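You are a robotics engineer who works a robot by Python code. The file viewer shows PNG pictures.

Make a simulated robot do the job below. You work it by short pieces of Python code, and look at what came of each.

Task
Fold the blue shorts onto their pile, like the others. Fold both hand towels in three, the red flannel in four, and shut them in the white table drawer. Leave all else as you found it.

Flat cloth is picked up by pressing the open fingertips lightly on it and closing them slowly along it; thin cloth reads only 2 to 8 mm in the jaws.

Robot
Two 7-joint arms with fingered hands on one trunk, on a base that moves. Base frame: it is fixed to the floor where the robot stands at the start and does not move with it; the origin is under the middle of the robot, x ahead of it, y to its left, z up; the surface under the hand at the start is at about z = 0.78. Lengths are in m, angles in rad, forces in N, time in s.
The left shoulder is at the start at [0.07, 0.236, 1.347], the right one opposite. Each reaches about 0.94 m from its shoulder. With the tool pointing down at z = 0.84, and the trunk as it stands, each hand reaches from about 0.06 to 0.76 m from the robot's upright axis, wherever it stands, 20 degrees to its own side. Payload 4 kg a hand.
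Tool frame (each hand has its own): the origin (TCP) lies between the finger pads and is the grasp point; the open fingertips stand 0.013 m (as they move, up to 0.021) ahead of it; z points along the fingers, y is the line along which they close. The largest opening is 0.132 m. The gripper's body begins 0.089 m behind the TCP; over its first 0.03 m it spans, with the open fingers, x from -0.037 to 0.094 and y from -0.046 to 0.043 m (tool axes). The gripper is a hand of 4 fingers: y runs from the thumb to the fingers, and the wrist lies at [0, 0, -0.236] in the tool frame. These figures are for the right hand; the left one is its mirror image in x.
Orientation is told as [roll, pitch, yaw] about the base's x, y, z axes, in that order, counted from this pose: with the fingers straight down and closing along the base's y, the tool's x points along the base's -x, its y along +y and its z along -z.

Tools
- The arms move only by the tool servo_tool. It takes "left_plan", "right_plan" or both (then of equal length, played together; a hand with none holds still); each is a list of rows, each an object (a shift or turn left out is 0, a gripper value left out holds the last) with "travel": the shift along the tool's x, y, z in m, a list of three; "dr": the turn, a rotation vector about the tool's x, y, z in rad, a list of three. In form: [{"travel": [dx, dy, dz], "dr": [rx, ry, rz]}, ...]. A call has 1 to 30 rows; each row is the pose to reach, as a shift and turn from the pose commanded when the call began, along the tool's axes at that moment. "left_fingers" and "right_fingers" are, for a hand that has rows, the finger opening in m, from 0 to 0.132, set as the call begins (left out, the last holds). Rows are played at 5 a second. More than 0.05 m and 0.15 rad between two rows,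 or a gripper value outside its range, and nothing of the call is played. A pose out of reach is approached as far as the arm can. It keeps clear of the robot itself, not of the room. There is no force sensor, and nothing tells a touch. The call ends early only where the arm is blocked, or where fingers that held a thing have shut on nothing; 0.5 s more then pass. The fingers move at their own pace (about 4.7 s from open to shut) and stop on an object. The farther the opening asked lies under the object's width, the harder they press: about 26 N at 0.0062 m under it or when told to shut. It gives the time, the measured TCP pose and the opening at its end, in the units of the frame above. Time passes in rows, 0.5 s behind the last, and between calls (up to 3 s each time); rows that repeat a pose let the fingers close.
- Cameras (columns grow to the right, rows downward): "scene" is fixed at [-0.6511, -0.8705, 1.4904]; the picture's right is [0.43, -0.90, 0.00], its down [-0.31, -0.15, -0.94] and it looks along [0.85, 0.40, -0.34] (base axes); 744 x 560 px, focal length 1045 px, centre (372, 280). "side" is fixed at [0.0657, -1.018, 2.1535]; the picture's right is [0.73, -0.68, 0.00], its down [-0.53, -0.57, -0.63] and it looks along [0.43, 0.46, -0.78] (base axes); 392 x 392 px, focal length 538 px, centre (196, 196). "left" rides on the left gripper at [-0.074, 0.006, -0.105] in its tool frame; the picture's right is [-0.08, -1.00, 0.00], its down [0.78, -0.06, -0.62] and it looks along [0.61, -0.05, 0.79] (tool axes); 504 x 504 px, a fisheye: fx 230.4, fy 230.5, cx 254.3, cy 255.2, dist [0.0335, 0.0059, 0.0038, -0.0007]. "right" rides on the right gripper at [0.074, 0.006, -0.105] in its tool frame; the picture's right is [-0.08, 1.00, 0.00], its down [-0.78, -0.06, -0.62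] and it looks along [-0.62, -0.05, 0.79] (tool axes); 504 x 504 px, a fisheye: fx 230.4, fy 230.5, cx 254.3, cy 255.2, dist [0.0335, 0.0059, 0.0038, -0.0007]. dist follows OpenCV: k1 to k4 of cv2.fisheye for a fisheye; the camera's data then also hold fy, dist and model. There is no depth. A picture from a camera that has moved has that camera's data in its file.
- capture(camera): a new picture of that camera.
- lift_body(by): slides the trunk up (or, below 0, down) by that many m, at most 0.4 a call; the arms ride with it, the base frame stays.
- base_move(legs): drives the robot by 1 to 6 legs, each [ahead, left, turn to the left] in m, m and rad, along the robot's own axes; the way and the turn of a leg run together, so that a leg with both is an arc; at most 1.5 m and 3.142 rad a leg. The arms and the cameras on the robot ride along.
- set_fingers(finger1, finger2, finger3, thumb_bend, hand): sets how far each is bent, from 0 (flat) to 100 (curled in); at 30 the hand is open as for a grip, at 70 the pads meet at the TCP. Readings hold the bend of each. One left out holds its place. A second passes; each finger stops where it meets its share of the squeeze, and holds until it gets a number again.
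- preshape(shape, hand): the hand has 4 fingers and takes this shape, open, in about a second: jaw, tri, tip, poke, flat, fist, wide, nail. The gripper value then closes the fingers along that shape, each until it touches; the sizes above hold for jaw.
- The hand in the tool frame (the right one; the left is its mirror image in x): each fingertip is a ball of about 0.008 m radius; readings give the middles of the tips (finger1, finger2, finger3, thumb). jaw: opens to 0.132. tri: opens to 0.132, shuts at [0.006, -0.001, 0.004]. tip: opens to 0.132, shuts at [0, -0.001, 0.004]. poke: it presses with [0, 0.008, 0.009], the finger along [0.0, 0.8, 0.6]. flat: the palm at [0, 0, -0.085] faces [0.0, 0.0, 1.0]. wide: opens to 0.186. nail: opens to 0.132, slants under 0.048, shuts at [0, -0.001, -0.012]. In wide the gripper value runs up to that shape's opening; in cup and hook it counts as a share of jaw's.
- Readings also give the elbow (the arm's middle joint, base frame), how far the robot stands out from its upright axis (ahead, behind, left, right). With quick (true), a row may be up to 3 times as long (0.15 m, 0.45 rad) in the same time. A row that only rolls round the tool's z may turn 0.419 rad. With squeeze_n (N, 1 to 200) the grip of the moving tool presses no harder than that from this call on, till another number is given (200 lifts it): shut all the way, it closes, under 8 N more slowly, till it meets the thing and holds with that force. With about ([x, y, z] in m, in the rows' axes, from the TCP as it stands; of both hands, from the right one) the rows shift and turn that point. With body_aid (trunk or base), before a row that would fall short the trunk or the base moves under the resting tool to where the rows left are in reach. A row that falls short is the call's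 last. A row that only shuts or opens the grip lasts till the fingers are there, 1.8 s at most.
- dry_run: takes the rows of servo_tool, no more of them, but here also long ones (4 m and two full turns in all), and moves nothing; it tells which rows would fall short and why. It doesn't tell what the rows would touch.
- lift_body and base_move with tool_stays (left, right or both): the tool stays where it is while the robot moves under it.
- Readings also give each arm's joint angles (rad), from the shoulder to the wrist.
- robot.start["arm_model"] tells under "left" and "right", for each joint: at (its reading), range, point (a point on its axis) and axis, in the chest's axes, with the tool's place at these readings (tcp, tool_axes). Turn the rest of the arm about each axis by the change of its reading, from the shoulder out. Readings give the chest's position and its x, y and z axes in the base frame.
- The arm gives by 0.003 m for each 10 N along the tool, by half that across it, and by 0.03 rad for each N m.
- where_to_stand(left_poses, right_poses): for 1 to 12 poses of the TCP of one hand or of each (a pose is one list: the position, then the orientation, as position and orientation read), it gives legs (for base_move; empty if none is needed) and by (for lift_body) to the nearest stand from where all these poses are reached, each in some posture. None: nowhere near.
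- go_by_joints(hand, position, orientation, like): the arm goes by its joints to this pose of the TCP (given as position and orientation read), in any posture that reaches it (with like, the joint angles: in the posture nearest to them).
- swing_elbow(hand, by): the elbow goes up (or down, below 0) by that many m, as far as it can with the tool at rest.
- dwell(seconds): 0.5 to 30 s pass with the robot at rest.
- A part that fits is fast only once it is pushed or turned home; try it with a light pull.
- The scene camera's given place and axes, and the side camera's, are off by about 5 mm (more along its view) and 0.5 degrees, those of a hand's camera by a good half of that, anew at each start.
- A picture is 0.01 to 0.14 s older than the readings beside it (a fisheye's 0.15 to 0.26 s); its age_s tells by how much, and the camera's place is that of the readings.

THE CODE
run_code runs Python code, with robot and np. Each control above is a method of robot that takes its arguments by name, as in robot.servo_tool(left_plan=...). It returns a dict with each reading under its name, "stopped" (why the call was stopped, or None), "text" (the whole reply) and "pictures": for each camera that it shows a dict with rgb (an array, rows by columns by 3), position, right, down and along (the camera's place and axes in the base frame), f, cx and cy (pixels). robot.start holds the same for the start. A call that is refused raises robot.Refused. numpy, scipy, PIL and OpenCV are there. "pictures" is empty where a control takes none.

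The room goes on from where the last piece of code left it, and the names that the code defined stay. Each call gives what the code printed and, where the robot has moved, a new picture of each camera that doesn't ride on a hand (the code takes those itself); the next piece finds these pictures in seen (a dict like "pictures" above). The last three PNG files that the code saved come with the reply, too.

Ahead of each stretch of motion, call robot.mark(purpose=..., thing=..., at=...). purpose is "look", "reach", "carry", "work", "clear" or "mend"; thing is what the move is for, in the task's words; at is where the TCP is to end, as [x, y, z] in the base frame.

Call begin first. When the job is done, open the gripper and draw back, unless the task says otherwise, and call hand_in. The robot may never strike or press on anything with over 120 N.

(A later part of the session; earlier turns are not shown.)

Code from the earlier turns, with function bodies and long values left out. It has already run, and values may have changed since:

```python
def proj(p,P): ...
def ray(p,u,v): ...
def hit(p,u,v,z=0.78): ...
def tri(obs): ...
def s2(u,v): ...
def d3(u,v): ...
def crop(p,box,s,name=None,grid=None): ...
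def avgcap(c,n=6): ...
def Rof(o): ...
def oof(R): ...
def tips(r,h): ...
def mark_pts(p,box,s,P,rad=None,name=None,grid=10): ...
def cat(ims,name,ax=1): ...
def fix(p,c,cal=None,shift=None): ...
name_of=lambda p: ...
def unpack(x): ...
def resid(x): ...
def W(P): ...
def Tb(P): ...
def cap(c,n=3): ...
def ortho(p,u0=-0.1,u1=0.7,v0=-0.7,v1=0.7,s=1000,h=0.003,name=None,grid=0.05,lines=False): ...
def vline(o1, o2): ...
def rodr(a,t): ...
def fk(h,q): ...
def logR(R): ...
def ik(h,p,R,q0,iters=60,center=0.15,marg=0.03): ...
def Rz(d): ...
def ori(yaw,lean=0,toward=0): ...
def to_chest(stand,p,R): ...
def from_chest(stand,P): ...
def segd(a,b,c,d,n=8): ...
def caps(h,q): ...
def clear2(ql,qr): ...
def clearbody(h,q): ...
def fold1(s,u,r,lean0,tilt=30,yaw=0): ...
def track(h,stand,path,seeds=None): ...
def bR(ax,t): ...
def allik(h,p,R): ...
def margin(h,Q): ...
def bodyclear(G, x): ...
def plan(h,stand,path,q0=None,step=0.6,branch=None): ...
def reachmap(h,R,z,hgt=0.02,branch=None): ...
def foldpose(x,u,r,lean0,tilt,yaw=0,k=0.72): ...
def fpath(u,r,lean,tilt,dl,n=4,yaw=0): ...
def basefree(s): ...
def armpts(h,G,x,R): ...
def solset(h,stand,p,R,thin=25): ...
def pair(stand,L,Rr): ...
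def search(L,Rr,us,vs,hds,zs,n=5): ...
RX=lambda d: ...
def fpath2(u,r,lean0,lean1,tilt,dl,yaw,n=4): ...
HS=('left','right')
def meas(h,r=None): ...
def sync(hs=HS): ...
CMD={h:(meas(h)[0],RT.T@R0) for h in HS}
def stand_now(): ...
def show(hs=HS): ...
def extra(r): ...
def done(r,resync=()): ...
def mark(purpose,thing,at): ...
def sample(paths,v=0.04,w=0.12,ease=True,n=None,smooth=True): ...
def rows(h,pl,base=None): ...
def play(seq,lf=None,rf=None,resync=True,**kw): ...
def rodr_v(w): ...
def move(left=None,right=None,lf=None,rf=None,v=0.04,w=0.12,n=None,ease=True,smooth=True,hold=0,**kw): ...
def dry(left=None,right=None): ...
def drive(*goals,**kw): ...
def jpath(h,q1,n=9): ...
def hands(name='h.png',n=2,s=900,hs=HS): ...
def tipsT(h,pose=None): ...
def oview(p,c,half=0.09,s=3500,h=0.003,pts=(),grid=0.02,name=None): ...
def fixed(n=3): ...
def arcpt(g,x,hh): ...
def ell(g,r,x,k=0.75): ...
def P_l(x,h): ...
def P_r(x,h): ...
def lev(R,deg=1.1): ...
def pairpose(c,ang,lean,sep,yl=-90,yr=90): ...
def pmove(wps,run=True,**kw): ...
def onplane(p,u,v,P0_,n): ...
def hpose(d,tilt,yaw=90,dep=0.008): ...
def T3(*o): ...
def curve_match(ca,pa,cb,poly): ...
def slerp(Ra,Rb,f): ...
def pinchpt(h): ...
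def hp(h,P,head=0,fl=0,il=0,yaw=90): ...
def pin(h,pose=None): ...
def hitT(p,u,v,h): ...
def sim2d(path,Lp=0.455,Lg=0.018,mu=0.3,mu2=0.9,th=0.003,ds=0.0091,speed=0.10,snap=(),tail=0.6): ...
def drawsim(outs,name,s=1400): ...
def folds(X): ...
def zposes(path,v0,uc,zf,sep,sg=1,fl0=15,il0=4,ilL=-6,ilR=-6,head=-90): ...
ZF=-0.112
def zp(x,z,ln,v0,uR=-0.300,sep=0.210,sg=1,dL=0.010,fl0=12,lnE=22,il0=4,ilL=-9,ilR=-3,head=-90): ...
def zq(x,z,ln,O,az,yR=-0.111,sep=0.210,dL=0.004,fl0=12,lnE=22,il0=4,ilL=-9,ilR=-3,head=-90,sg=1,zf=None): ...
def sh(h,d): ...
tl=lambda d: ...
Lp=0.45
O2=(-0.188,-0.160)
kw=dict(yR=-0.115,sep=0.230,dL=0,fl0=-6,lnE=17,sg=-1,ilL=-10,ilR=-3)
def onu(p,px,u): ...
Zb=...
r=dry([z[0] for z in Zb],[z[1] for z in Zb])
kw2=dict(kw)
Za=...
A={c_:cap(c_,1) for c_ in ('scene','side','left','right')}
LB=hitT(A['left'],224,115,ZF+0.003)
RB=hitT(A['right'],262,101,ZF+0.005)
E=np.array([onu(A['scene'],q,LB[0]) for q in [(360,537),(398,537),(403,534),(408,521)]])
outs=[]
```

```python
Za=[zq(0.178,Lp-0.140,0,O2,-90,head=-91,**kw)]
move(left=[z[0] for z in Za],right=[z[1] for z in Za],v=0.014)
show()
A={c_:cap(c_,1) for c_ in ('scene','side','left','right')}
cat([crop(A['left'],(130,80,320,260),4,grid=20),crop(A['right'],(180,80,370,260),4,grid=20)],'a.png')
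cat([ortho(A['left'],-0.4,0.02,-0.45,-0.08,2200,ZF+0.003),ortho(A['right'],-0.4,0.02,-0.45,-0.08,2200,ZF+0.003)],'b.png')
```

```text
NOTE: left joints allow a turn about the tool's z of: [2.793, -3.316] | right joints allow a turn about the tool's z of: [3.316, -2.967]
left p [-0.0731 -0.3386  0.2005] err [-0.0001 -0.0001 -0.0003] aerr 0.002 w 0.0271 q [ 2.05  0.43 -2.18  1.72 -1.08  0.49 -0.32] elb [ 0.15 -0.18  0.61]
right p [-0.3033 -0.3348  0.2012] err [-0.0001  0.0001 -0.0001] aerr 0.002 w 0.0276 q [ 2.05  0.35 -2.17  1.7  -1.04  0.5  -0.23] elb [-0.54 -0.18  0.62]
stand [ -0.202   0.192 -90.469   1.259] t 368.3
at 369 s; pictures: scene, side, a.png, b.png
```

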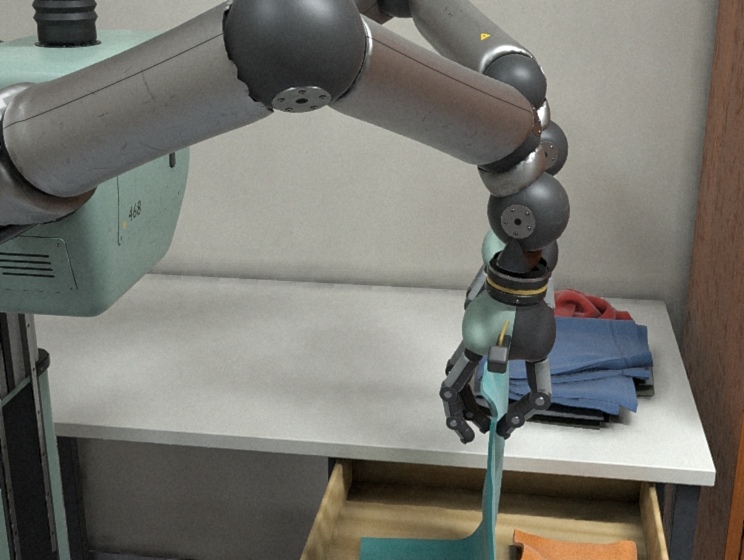

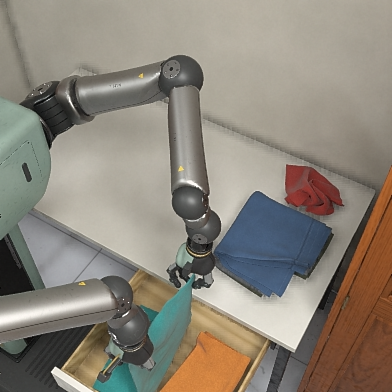

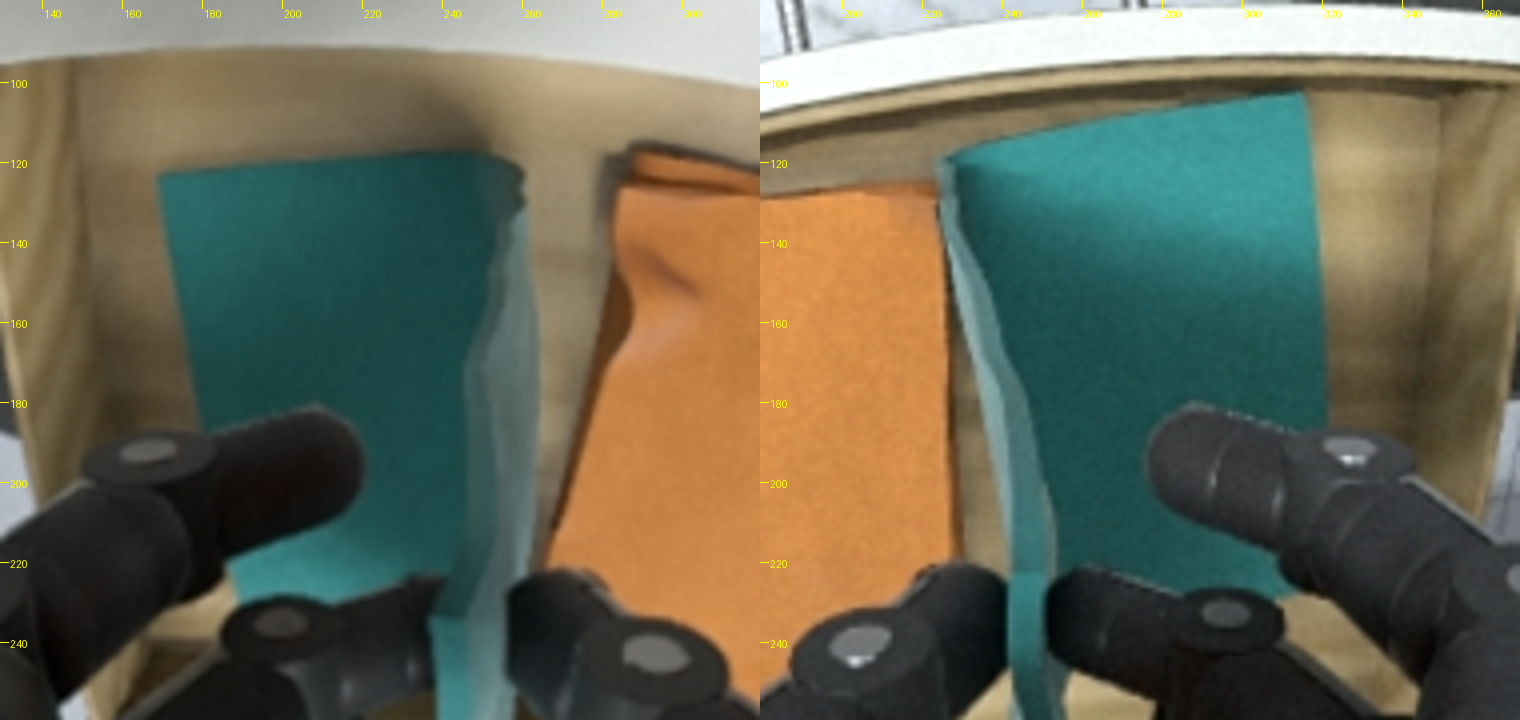

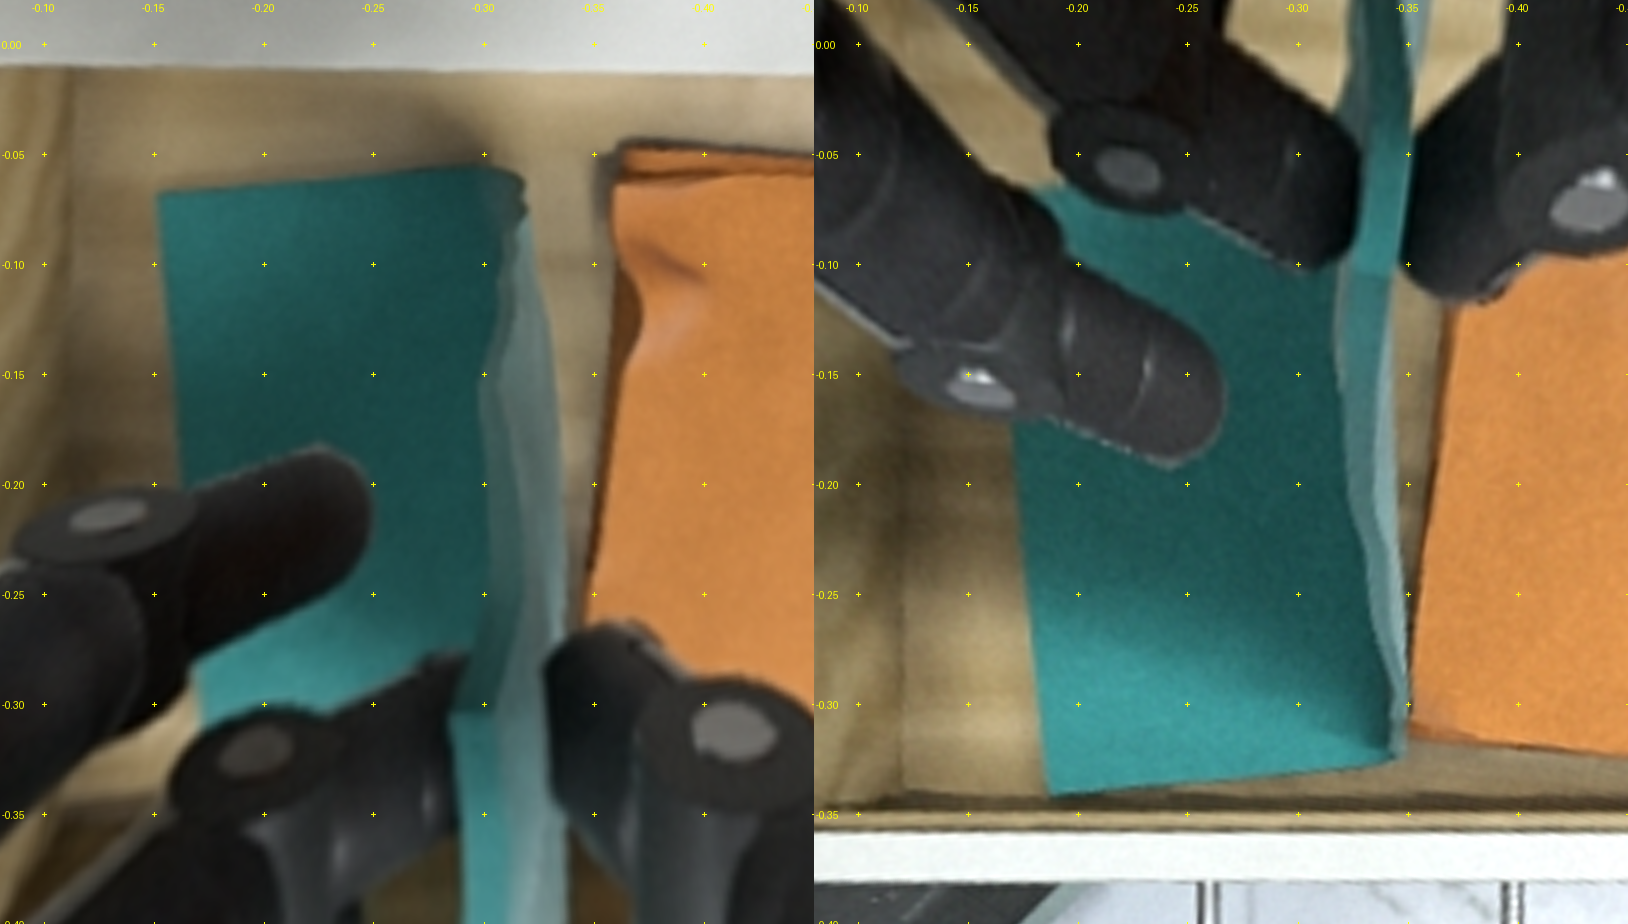

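```python
O2=(-0.203,-0.169); AZ=-84.7
kw['yR']=-0.114
Za=[zq(*q,O2,AZ,head=AZ,**kw) for q in [(0.137,Lp-0.148,0),(0.088,Lp-0.177,0),(0.006,Lp-0.295,0)]]
Zc=[zq(*q,O2,AZ,head=AZ,**kw) for q in [(0.012,Lp-0.308,0),(0.071,Lp-0.345,8),(0.136,0.033,17),(0.17,0.045,17)]]
r=dry([z[0] for z in Za+Zc],[z[1] for z in Za+Zc])
assert 'every row is in reach' in (r if isinstance(r,str) else r['text'])
move(left=[z[0] for z in Za],right=[z[1] for z in Za],v=0.015)
show()
A={c_:cap(c_,1) for c_ in ('scene','side','left','right')}
cat([crop(A['left'],(180,80,440,300),3,grid=20),crop(A['right'],(60,80,320,300),3,grid=20),crop(A['scene'],(330,440,560,560),1)],'a.png')
cat([ortho(A['left'],-0.4,0.02,-0.45,-0.08,2200,ZF+0.01),ortho(A['right'],-0.4,0.02,-0.45,-0.08,2200,ZF+0.01)],'b.png')
```

```text
NOTE: every row is in reach | left fingertips at the last pose, as now bent (base frame): [[0.513, -0.473, 0.723], [0.497, -0.496, 0.716], [0.47, -0.487, 0.715], [0.504, -0.511, 0.71]] | right fingertips at the last pose, as now bent (base frame): [[0.256, -0.574, 0.72], [0.283, -0.581, 0.716], [0.298, -0.557, 0.717], [0.29, -0.598, 0.71]]
NOTE: left joints allow a turn about the tool's z of: [3.142, -2.793] | right joints allow a turn about the tool's z of: [3.142, -2.967]
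left p [-0.0876 -0.1622  0.0475] err [-0.0001  0.0001  0.0003] aerr 0.004 w 0.0271 q [ 1.73  0.39 -2.21  2.14 -1.02 -0.05  0.18] elb [ 0.14 -0.21  0.52]
right p [-0.316  -0.1839  0.0465] err [0.     0.0002 0.    ] aerr 0.003 w 0.0276 q [ 1.76  0.39 -2.23  2.08 -0.96 -0.02 -0.07] elb [-0.55 -0.21  0.52]
stand [ -0.202   0.192 -90.469   1.26 ] t 374.0
at 374 s; pictures: scene, side, a.png, b.png
```

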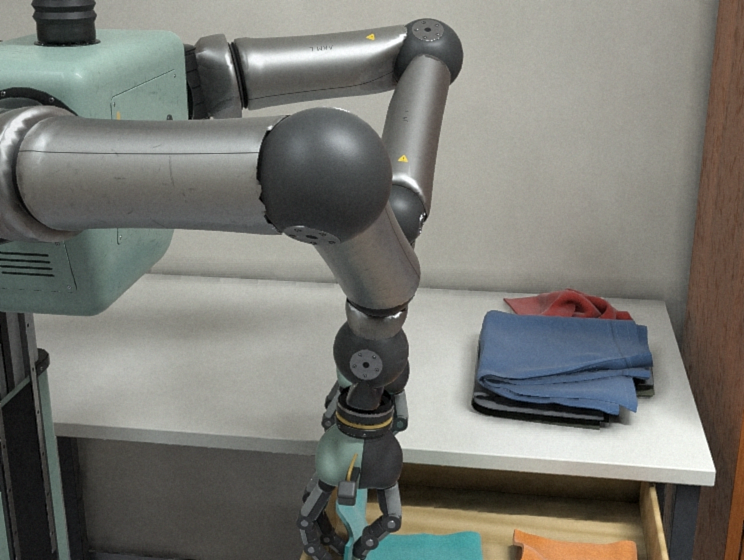

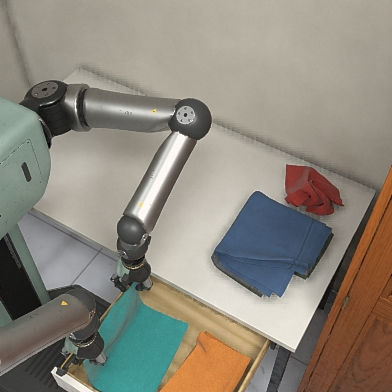

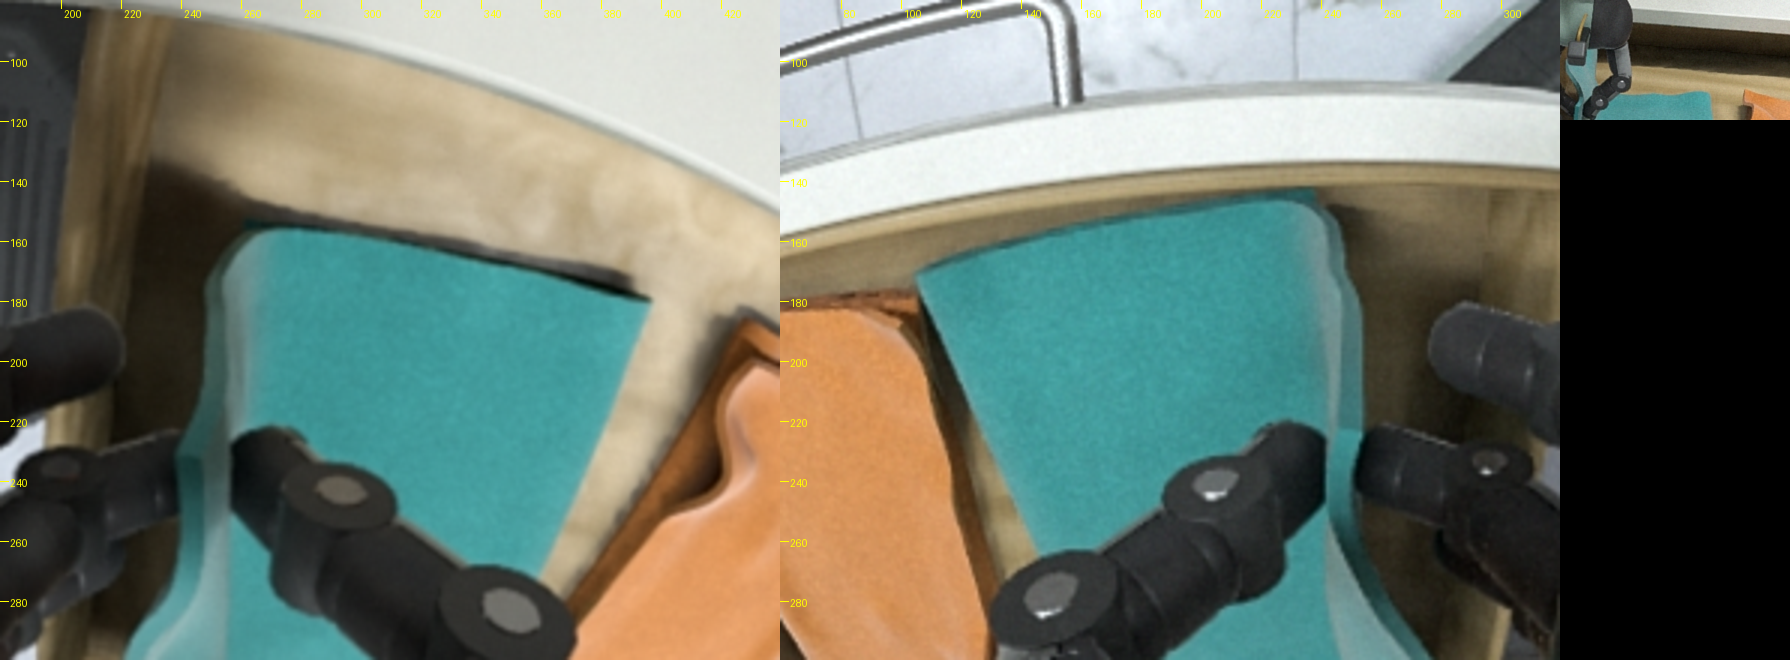

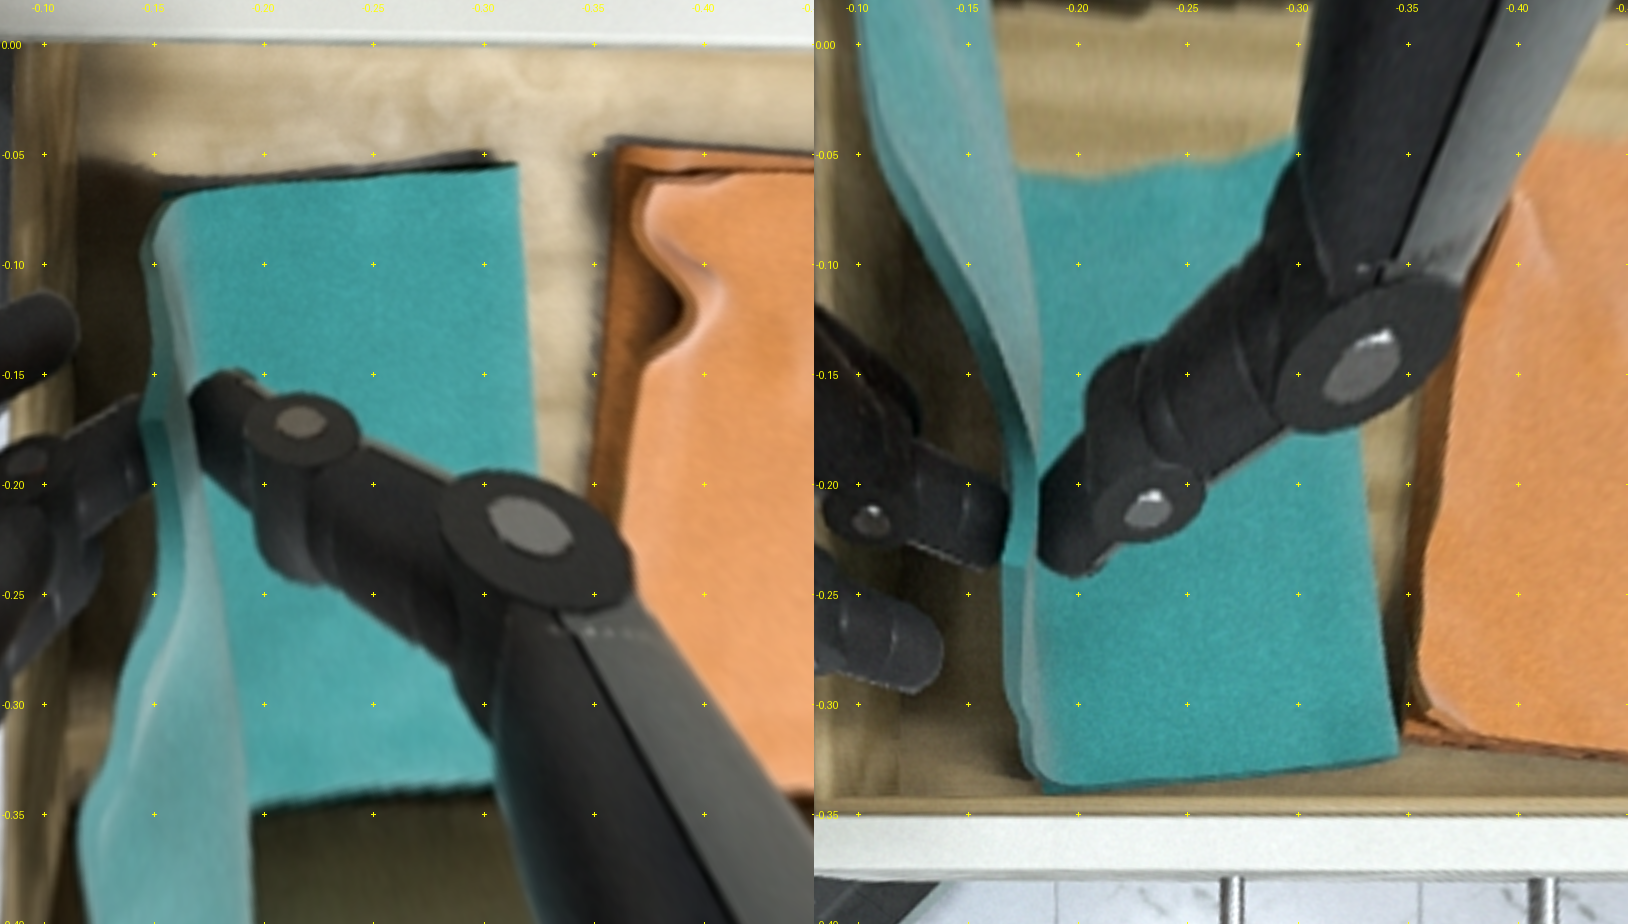

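```python
kw['yR']=-0.112
Zc=[zq(*q,O2,AZ,head=AZ,**kw) for q in [(0.018,Lp-0.305,0),(0.076,Lp-0.343,8),(0.139,0.034,17)]]
move(left=[z[0] for z in Zc],right=[z[1] for z in Zc],v=0.014)
show()
for h in HS: print(h,tipsT(h).round(3).tolist())
A={c_:cap(c_,1) for c_ in ('scene','side','left','right')}
cat([crop(A['left'],(0,0,504,504),2,grid=50).resize((940,940)),crop(A['right'],(0,0,504,504),2,grid=50).resize((940,940))],'a.png')
cat([crop(A['side'],(60,260,250,392),5,grid=20),crop(A['scene'],(330,420,560,560),4,grid=20)],'b.png')
```

```text
NOTE: left joints allow a turn about the tool's z of: [2.618, -3.665] | right joints allow a turn about the tool's z of: [4.014, -2.443]
left p [-0.0735 -0.2962 -0.0743] err [-0.     -0.0002 -0.    ] aerr 0.003 w 0.0269 q [ 1.38  0.1  -2.21  1.08 -1.18  0.31 -0.48] elb [ 0.04 -0.22  0.4 ]
right p [-0.3022 -0.3178 -0.0748] err [-0.0002 -0.0001 -0.0001] aerr 0.002 w 0.0276 q [ 1.38  0.02 -2.24  0.96 -1.12  0.41 -0.66] elb [-0.42 -0.22  0.39]
stand [ -0.202   0.192 -90.469   1.26 ] t 378.5
left [[-0.051, -0.271, -0.069], [-0.073, -0.288, -0.075], [-0.097, -0.272, -0.076], [-0.072, -0.306, -0.081]]
right [[-0.327, -0.295, -0.071], [-0.303, -0.309, -0.076], [-0.282, -0.289, -0.075], [-0.302, -0.327, -0.082]]
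at 379 s; pictures: scene, side, a.png, b.png
```

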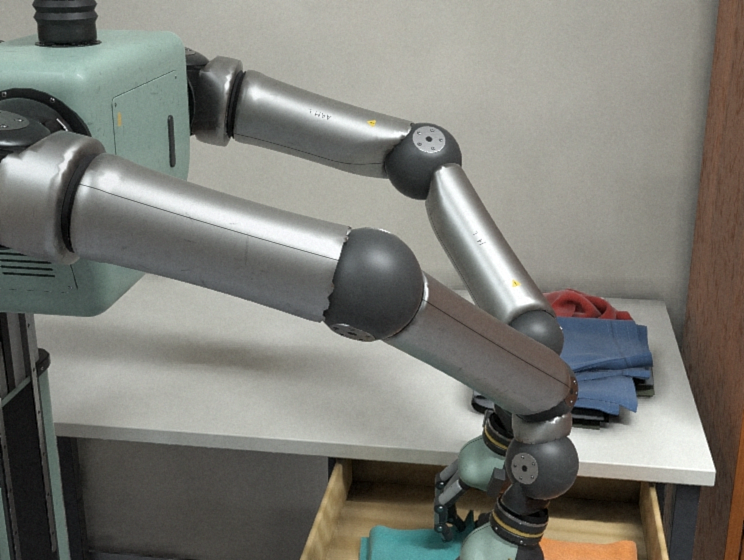

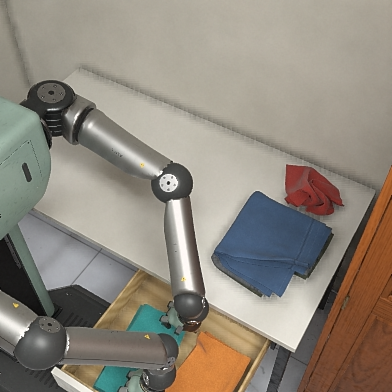

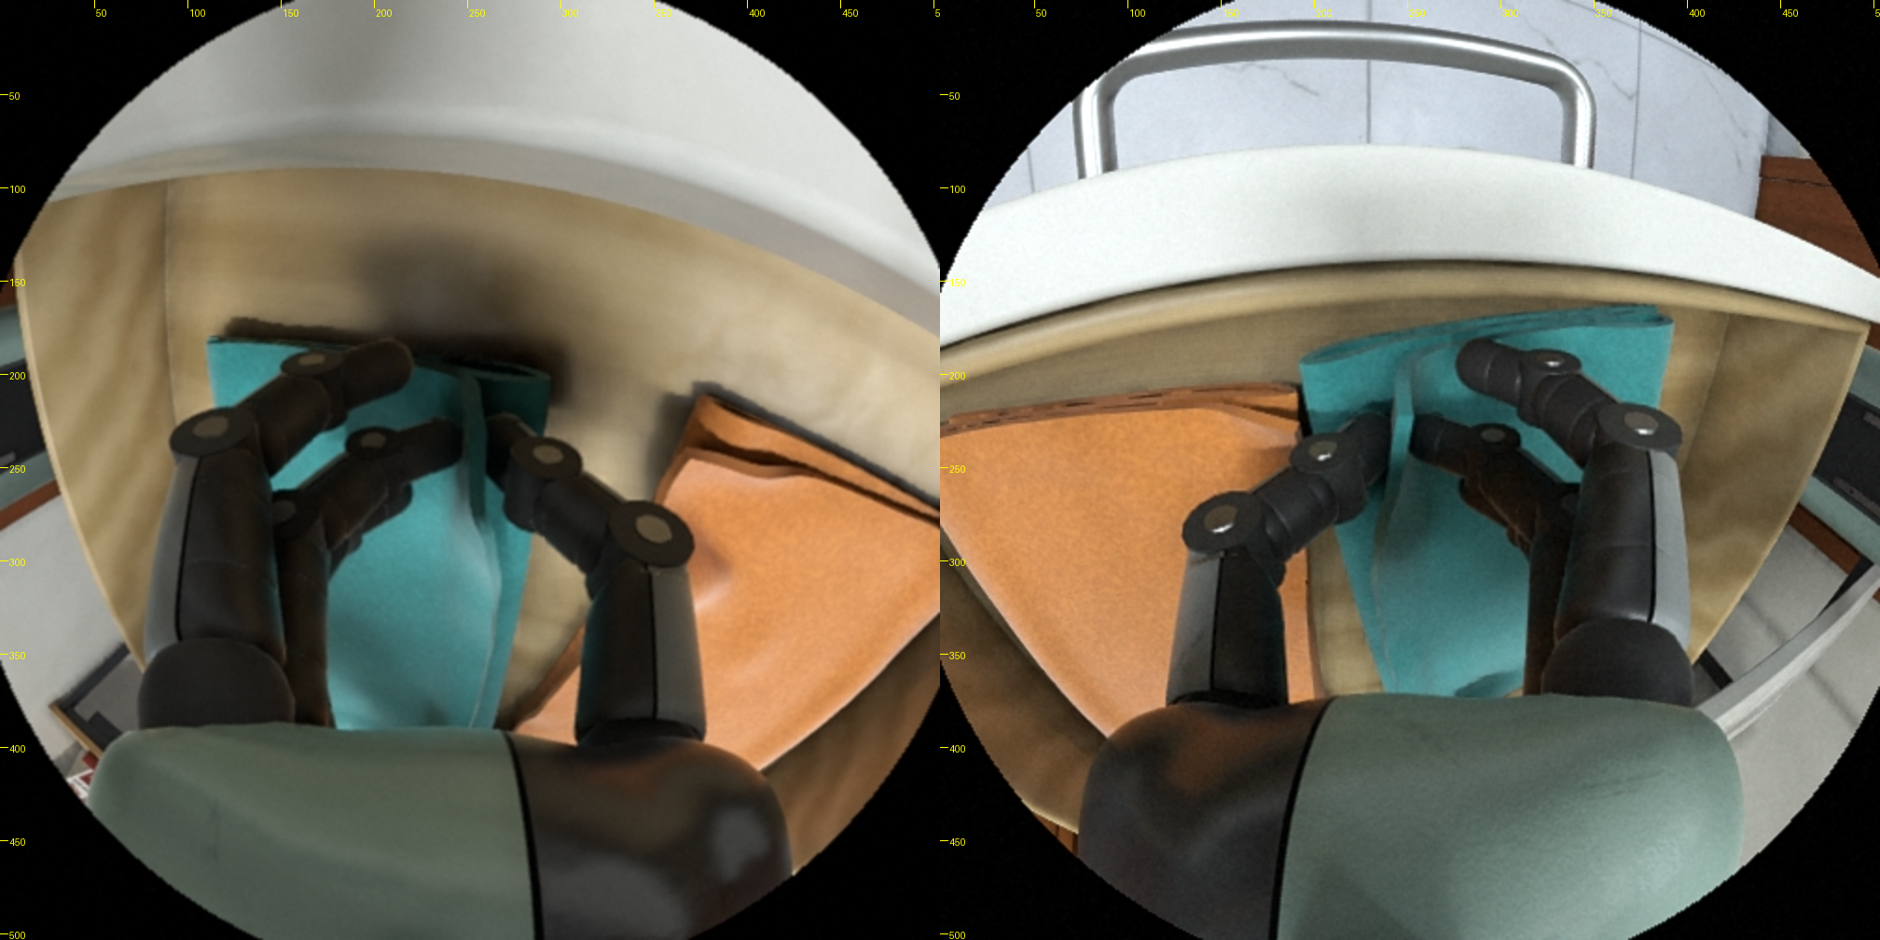

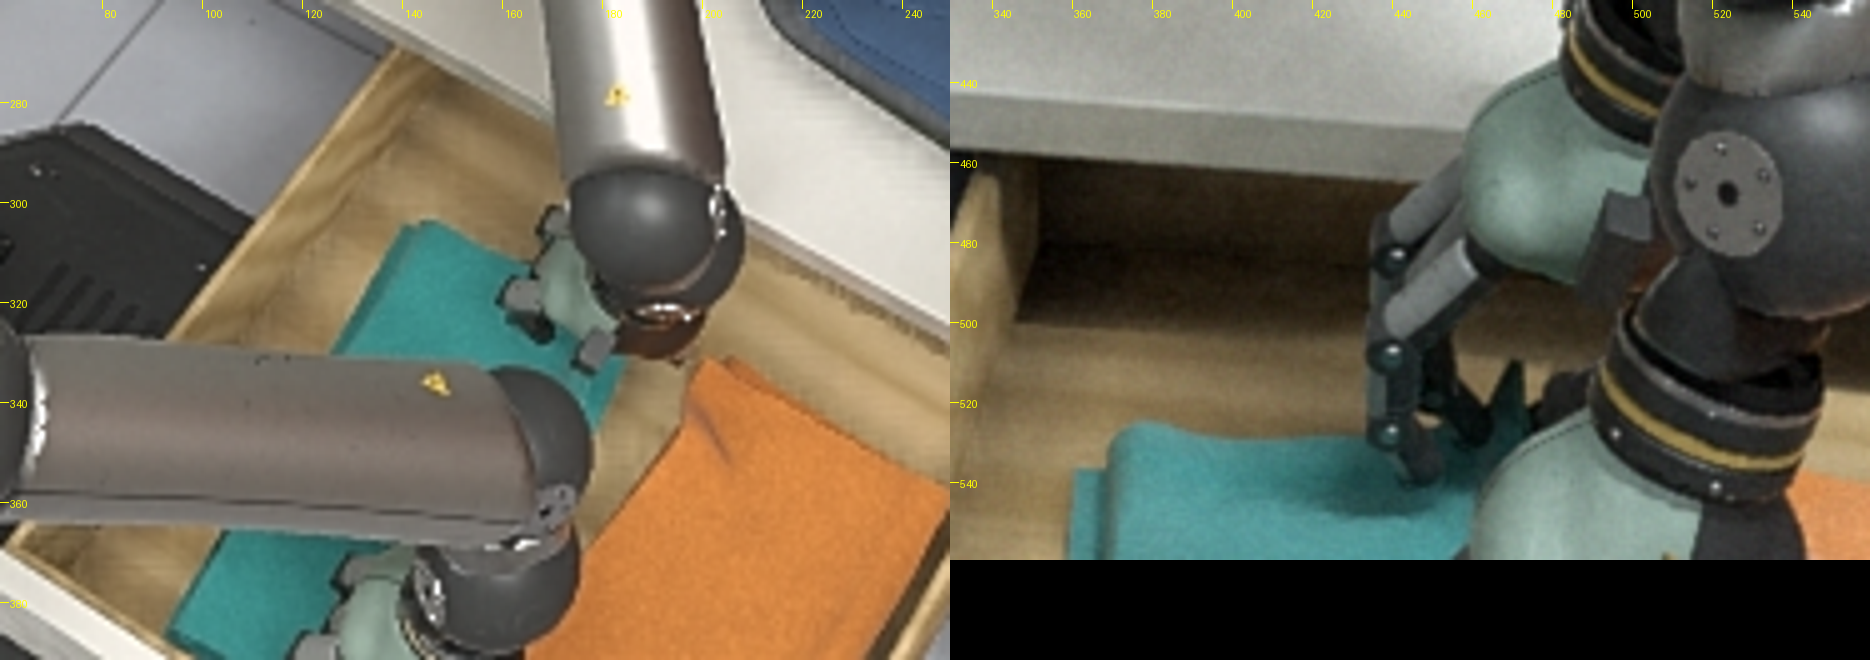

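```python
ex=Rz(AZ)@np.array([1.,0,0]); ez=np.array([0,0,1.])
mark('clear','teal hand towel',CMD['right'][0]+[0,0,0.2])
move(left=[sh('left',0.002*ex+0.006*ez)],right=[sh('right',0.002*ex+0.006*ez)],lf=0.028,rf=0.028,n=5,ease=False)
up={h:hp(h,pin(h)+np.array([-0.012 if h=='left' else 0.01,-0.03,0.16]),-88,5,2) for h in HS}
move(left=[sh('left',0.022*ex+0.001*ez),sh('left',0.040*ex+0.012*ez-[0.003,0,0]),sh('left',0.042*ex+0.05*ez-[0.008,0,0]),up['left']],right=[sh('right',0.022*ex+0.001*ez),sh('right',0.040*ex+0.012*ez),sh('right',0.042*ex+0.05*ez),up['right']],v=0.02)
show()
A={c_:cap(c_,2) for c_ in ('scene','side','left','right')}; PT=dict(A)
cat([crop(A['left'],(0,0,504,504),2,grid=50).resize((940,940)),crop(A['right'],(0,0,504,504),2,grid=50).resize((940,940))],'a.png')
cat([ortho(A['left'],-0.38,0.02,-0.58,-0.1,1900,ZF+0.012),ortho(A['right'],-0.38,0.02,-0.58,-0.1,1900,ZF+0.012)],'b.png')
```

```text
NOTE: left joints allow a turn about the tool's z of: [2.618, -3.665] | right joints allow a turn about the tool's z of: [3.84, -2.618]
NOTE: left joints allow a turn about the tool's z of: [2.967, -3.316] | right joints allow a turn about the tool's z of: [3.316, -2.967]
left p [-0.0846 -0.3263  0.0913] err [-0.      0.0001  0.0001] aerr 0.002 w 0.0288 q [ 1.7   0.48 -2.01  1.82 -1.13 -0.06 -0.22] elb [ 0.17 -0.2   0.51]
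right p [-0.2919 -0.3485  0.0915] err [ 0.0001 -0.      0.0002] aerr 0.004 w 0.0281 q [ 1.69  0.38 -1.99  1.69 -1.12 -0.02 -0.31] elb [-0.54 -0.21  0.51]
stand [ -0.202   0.192 -90.469   1.264] t 382.8
at 383 s; pictures: scene, side, a.png, b.png
```

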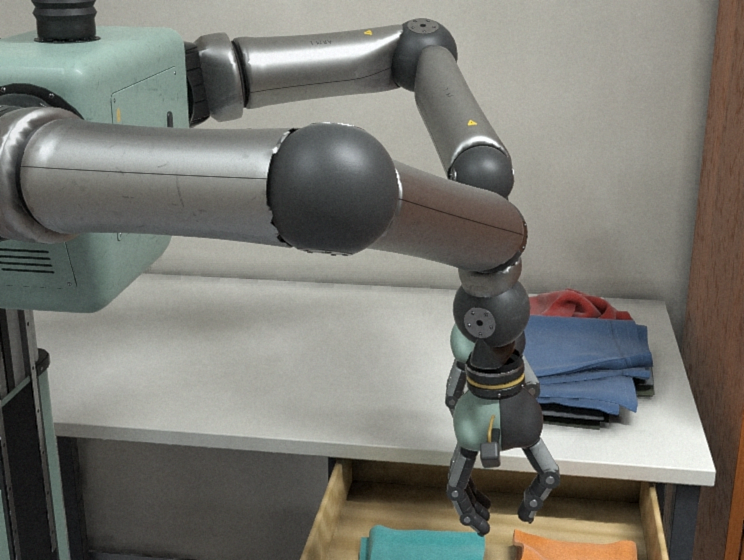

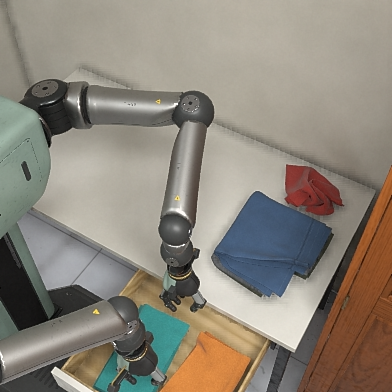

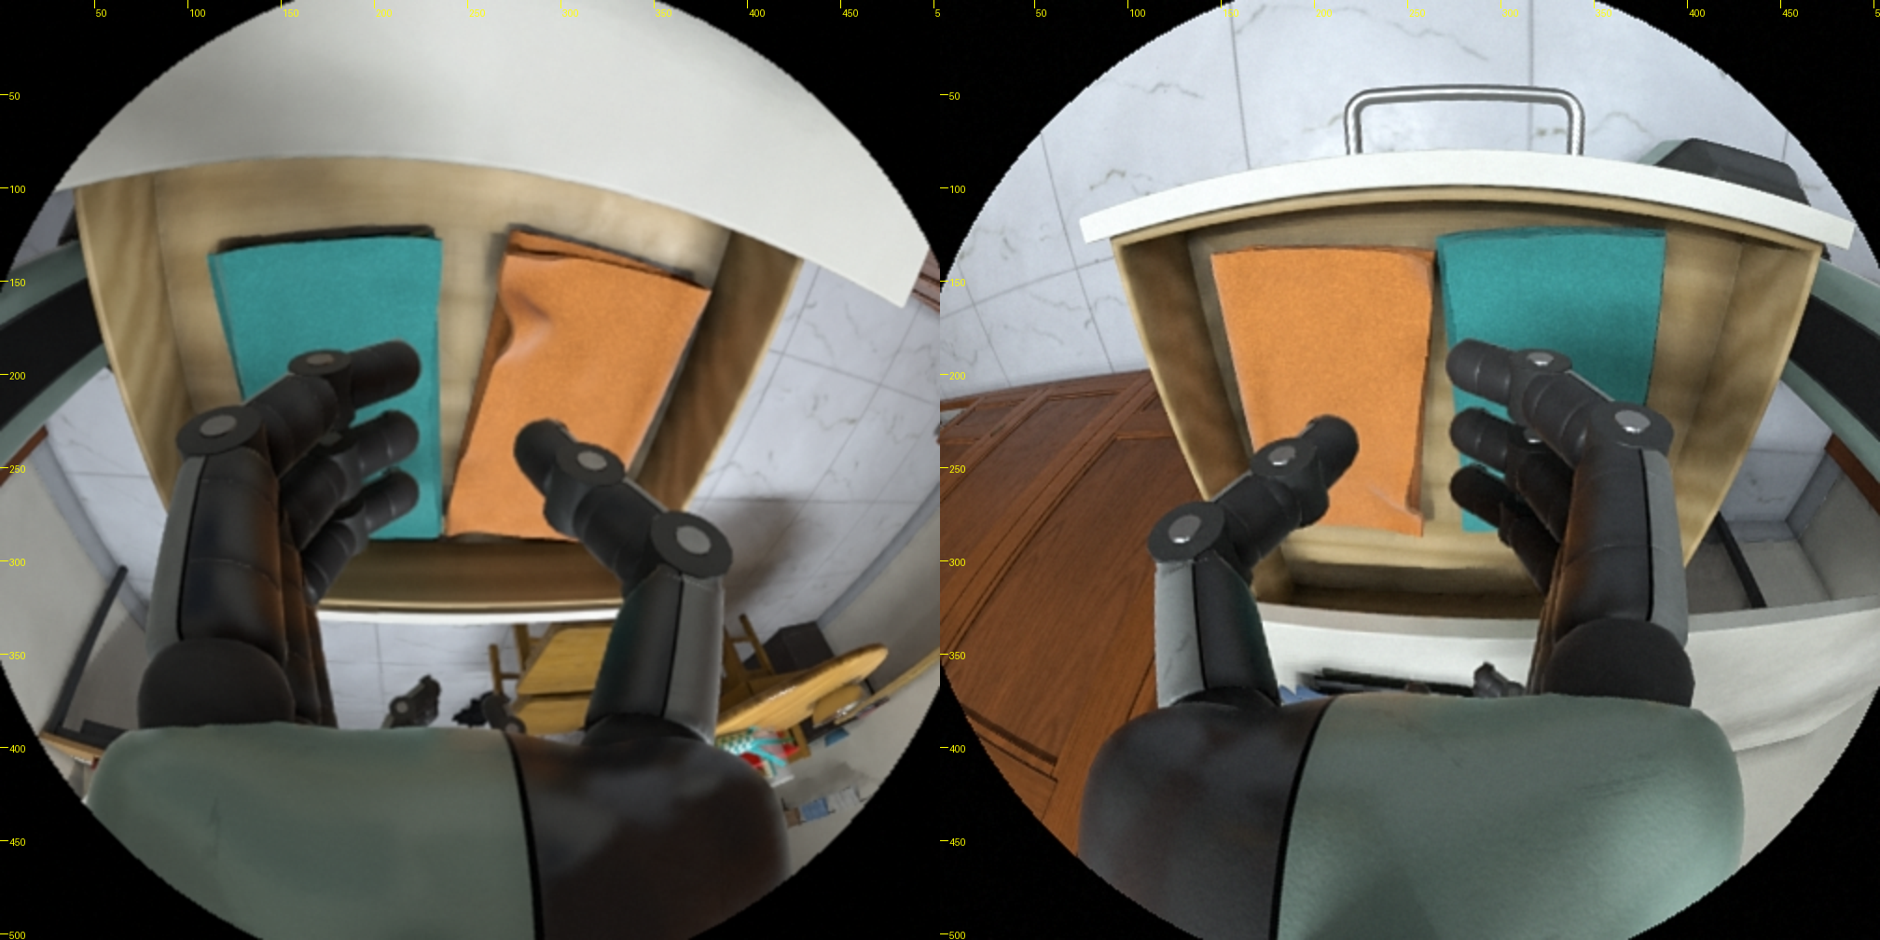

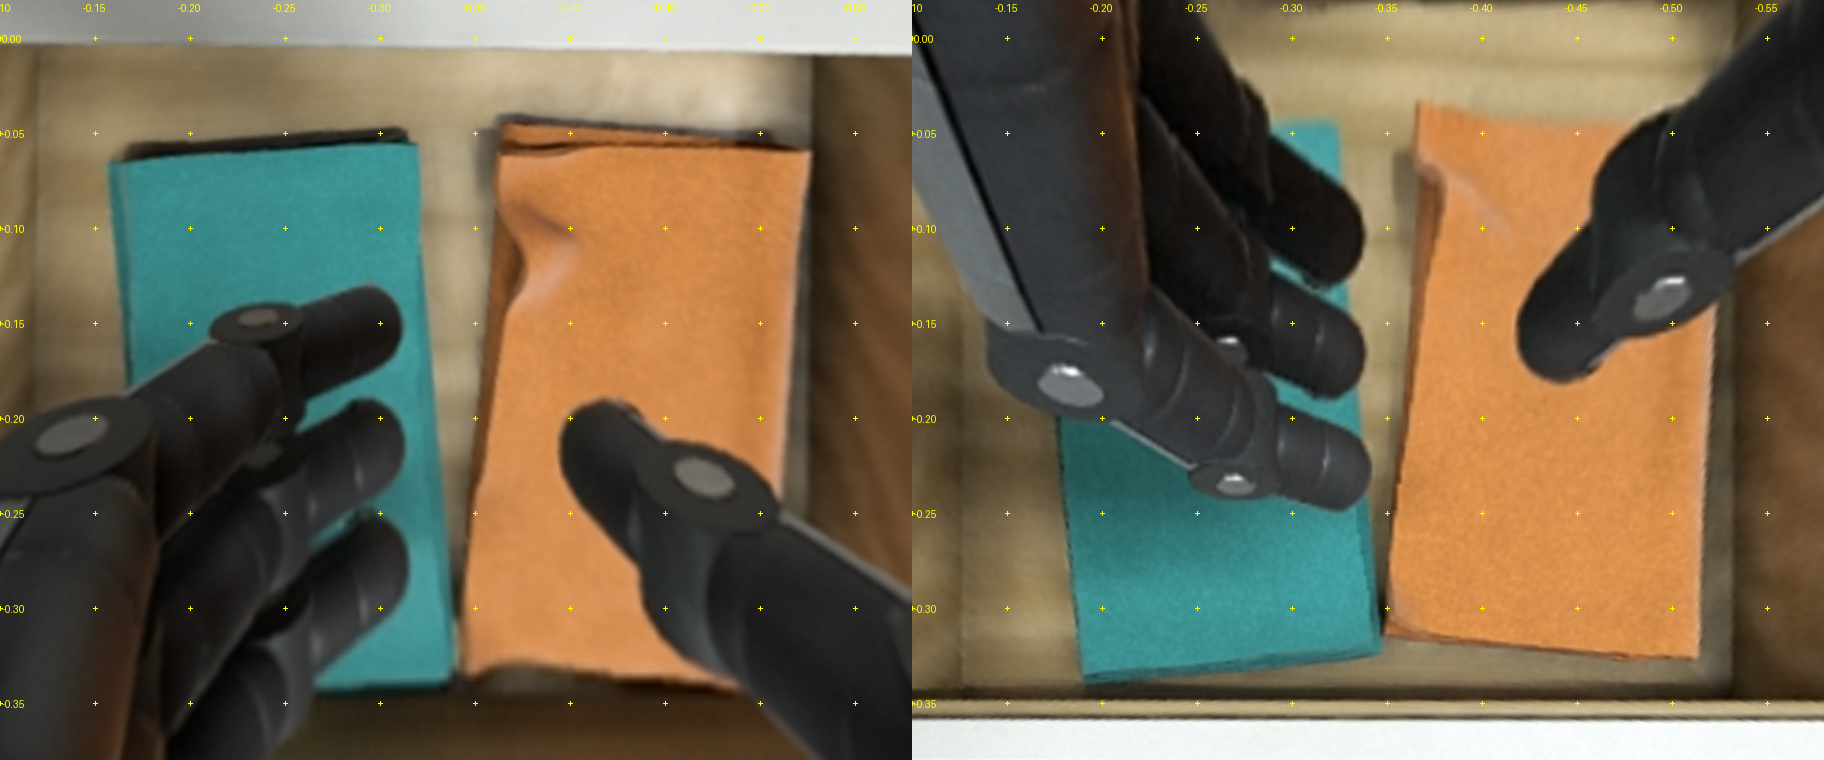

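```python
P=fixed(4); A=dict(P)
cat([crop(P['scene'],(495,278,645,330),12,grid=10),crop(P['side'],(275,155,355,225),12,grid=10)],'a.png',0)
ortho(P['side'],0.34,0.66,-0.62,-0.26,3000,0.01,'b.png',0.02)
```

```text
at 383 s; pictures: a.png, b.png
```

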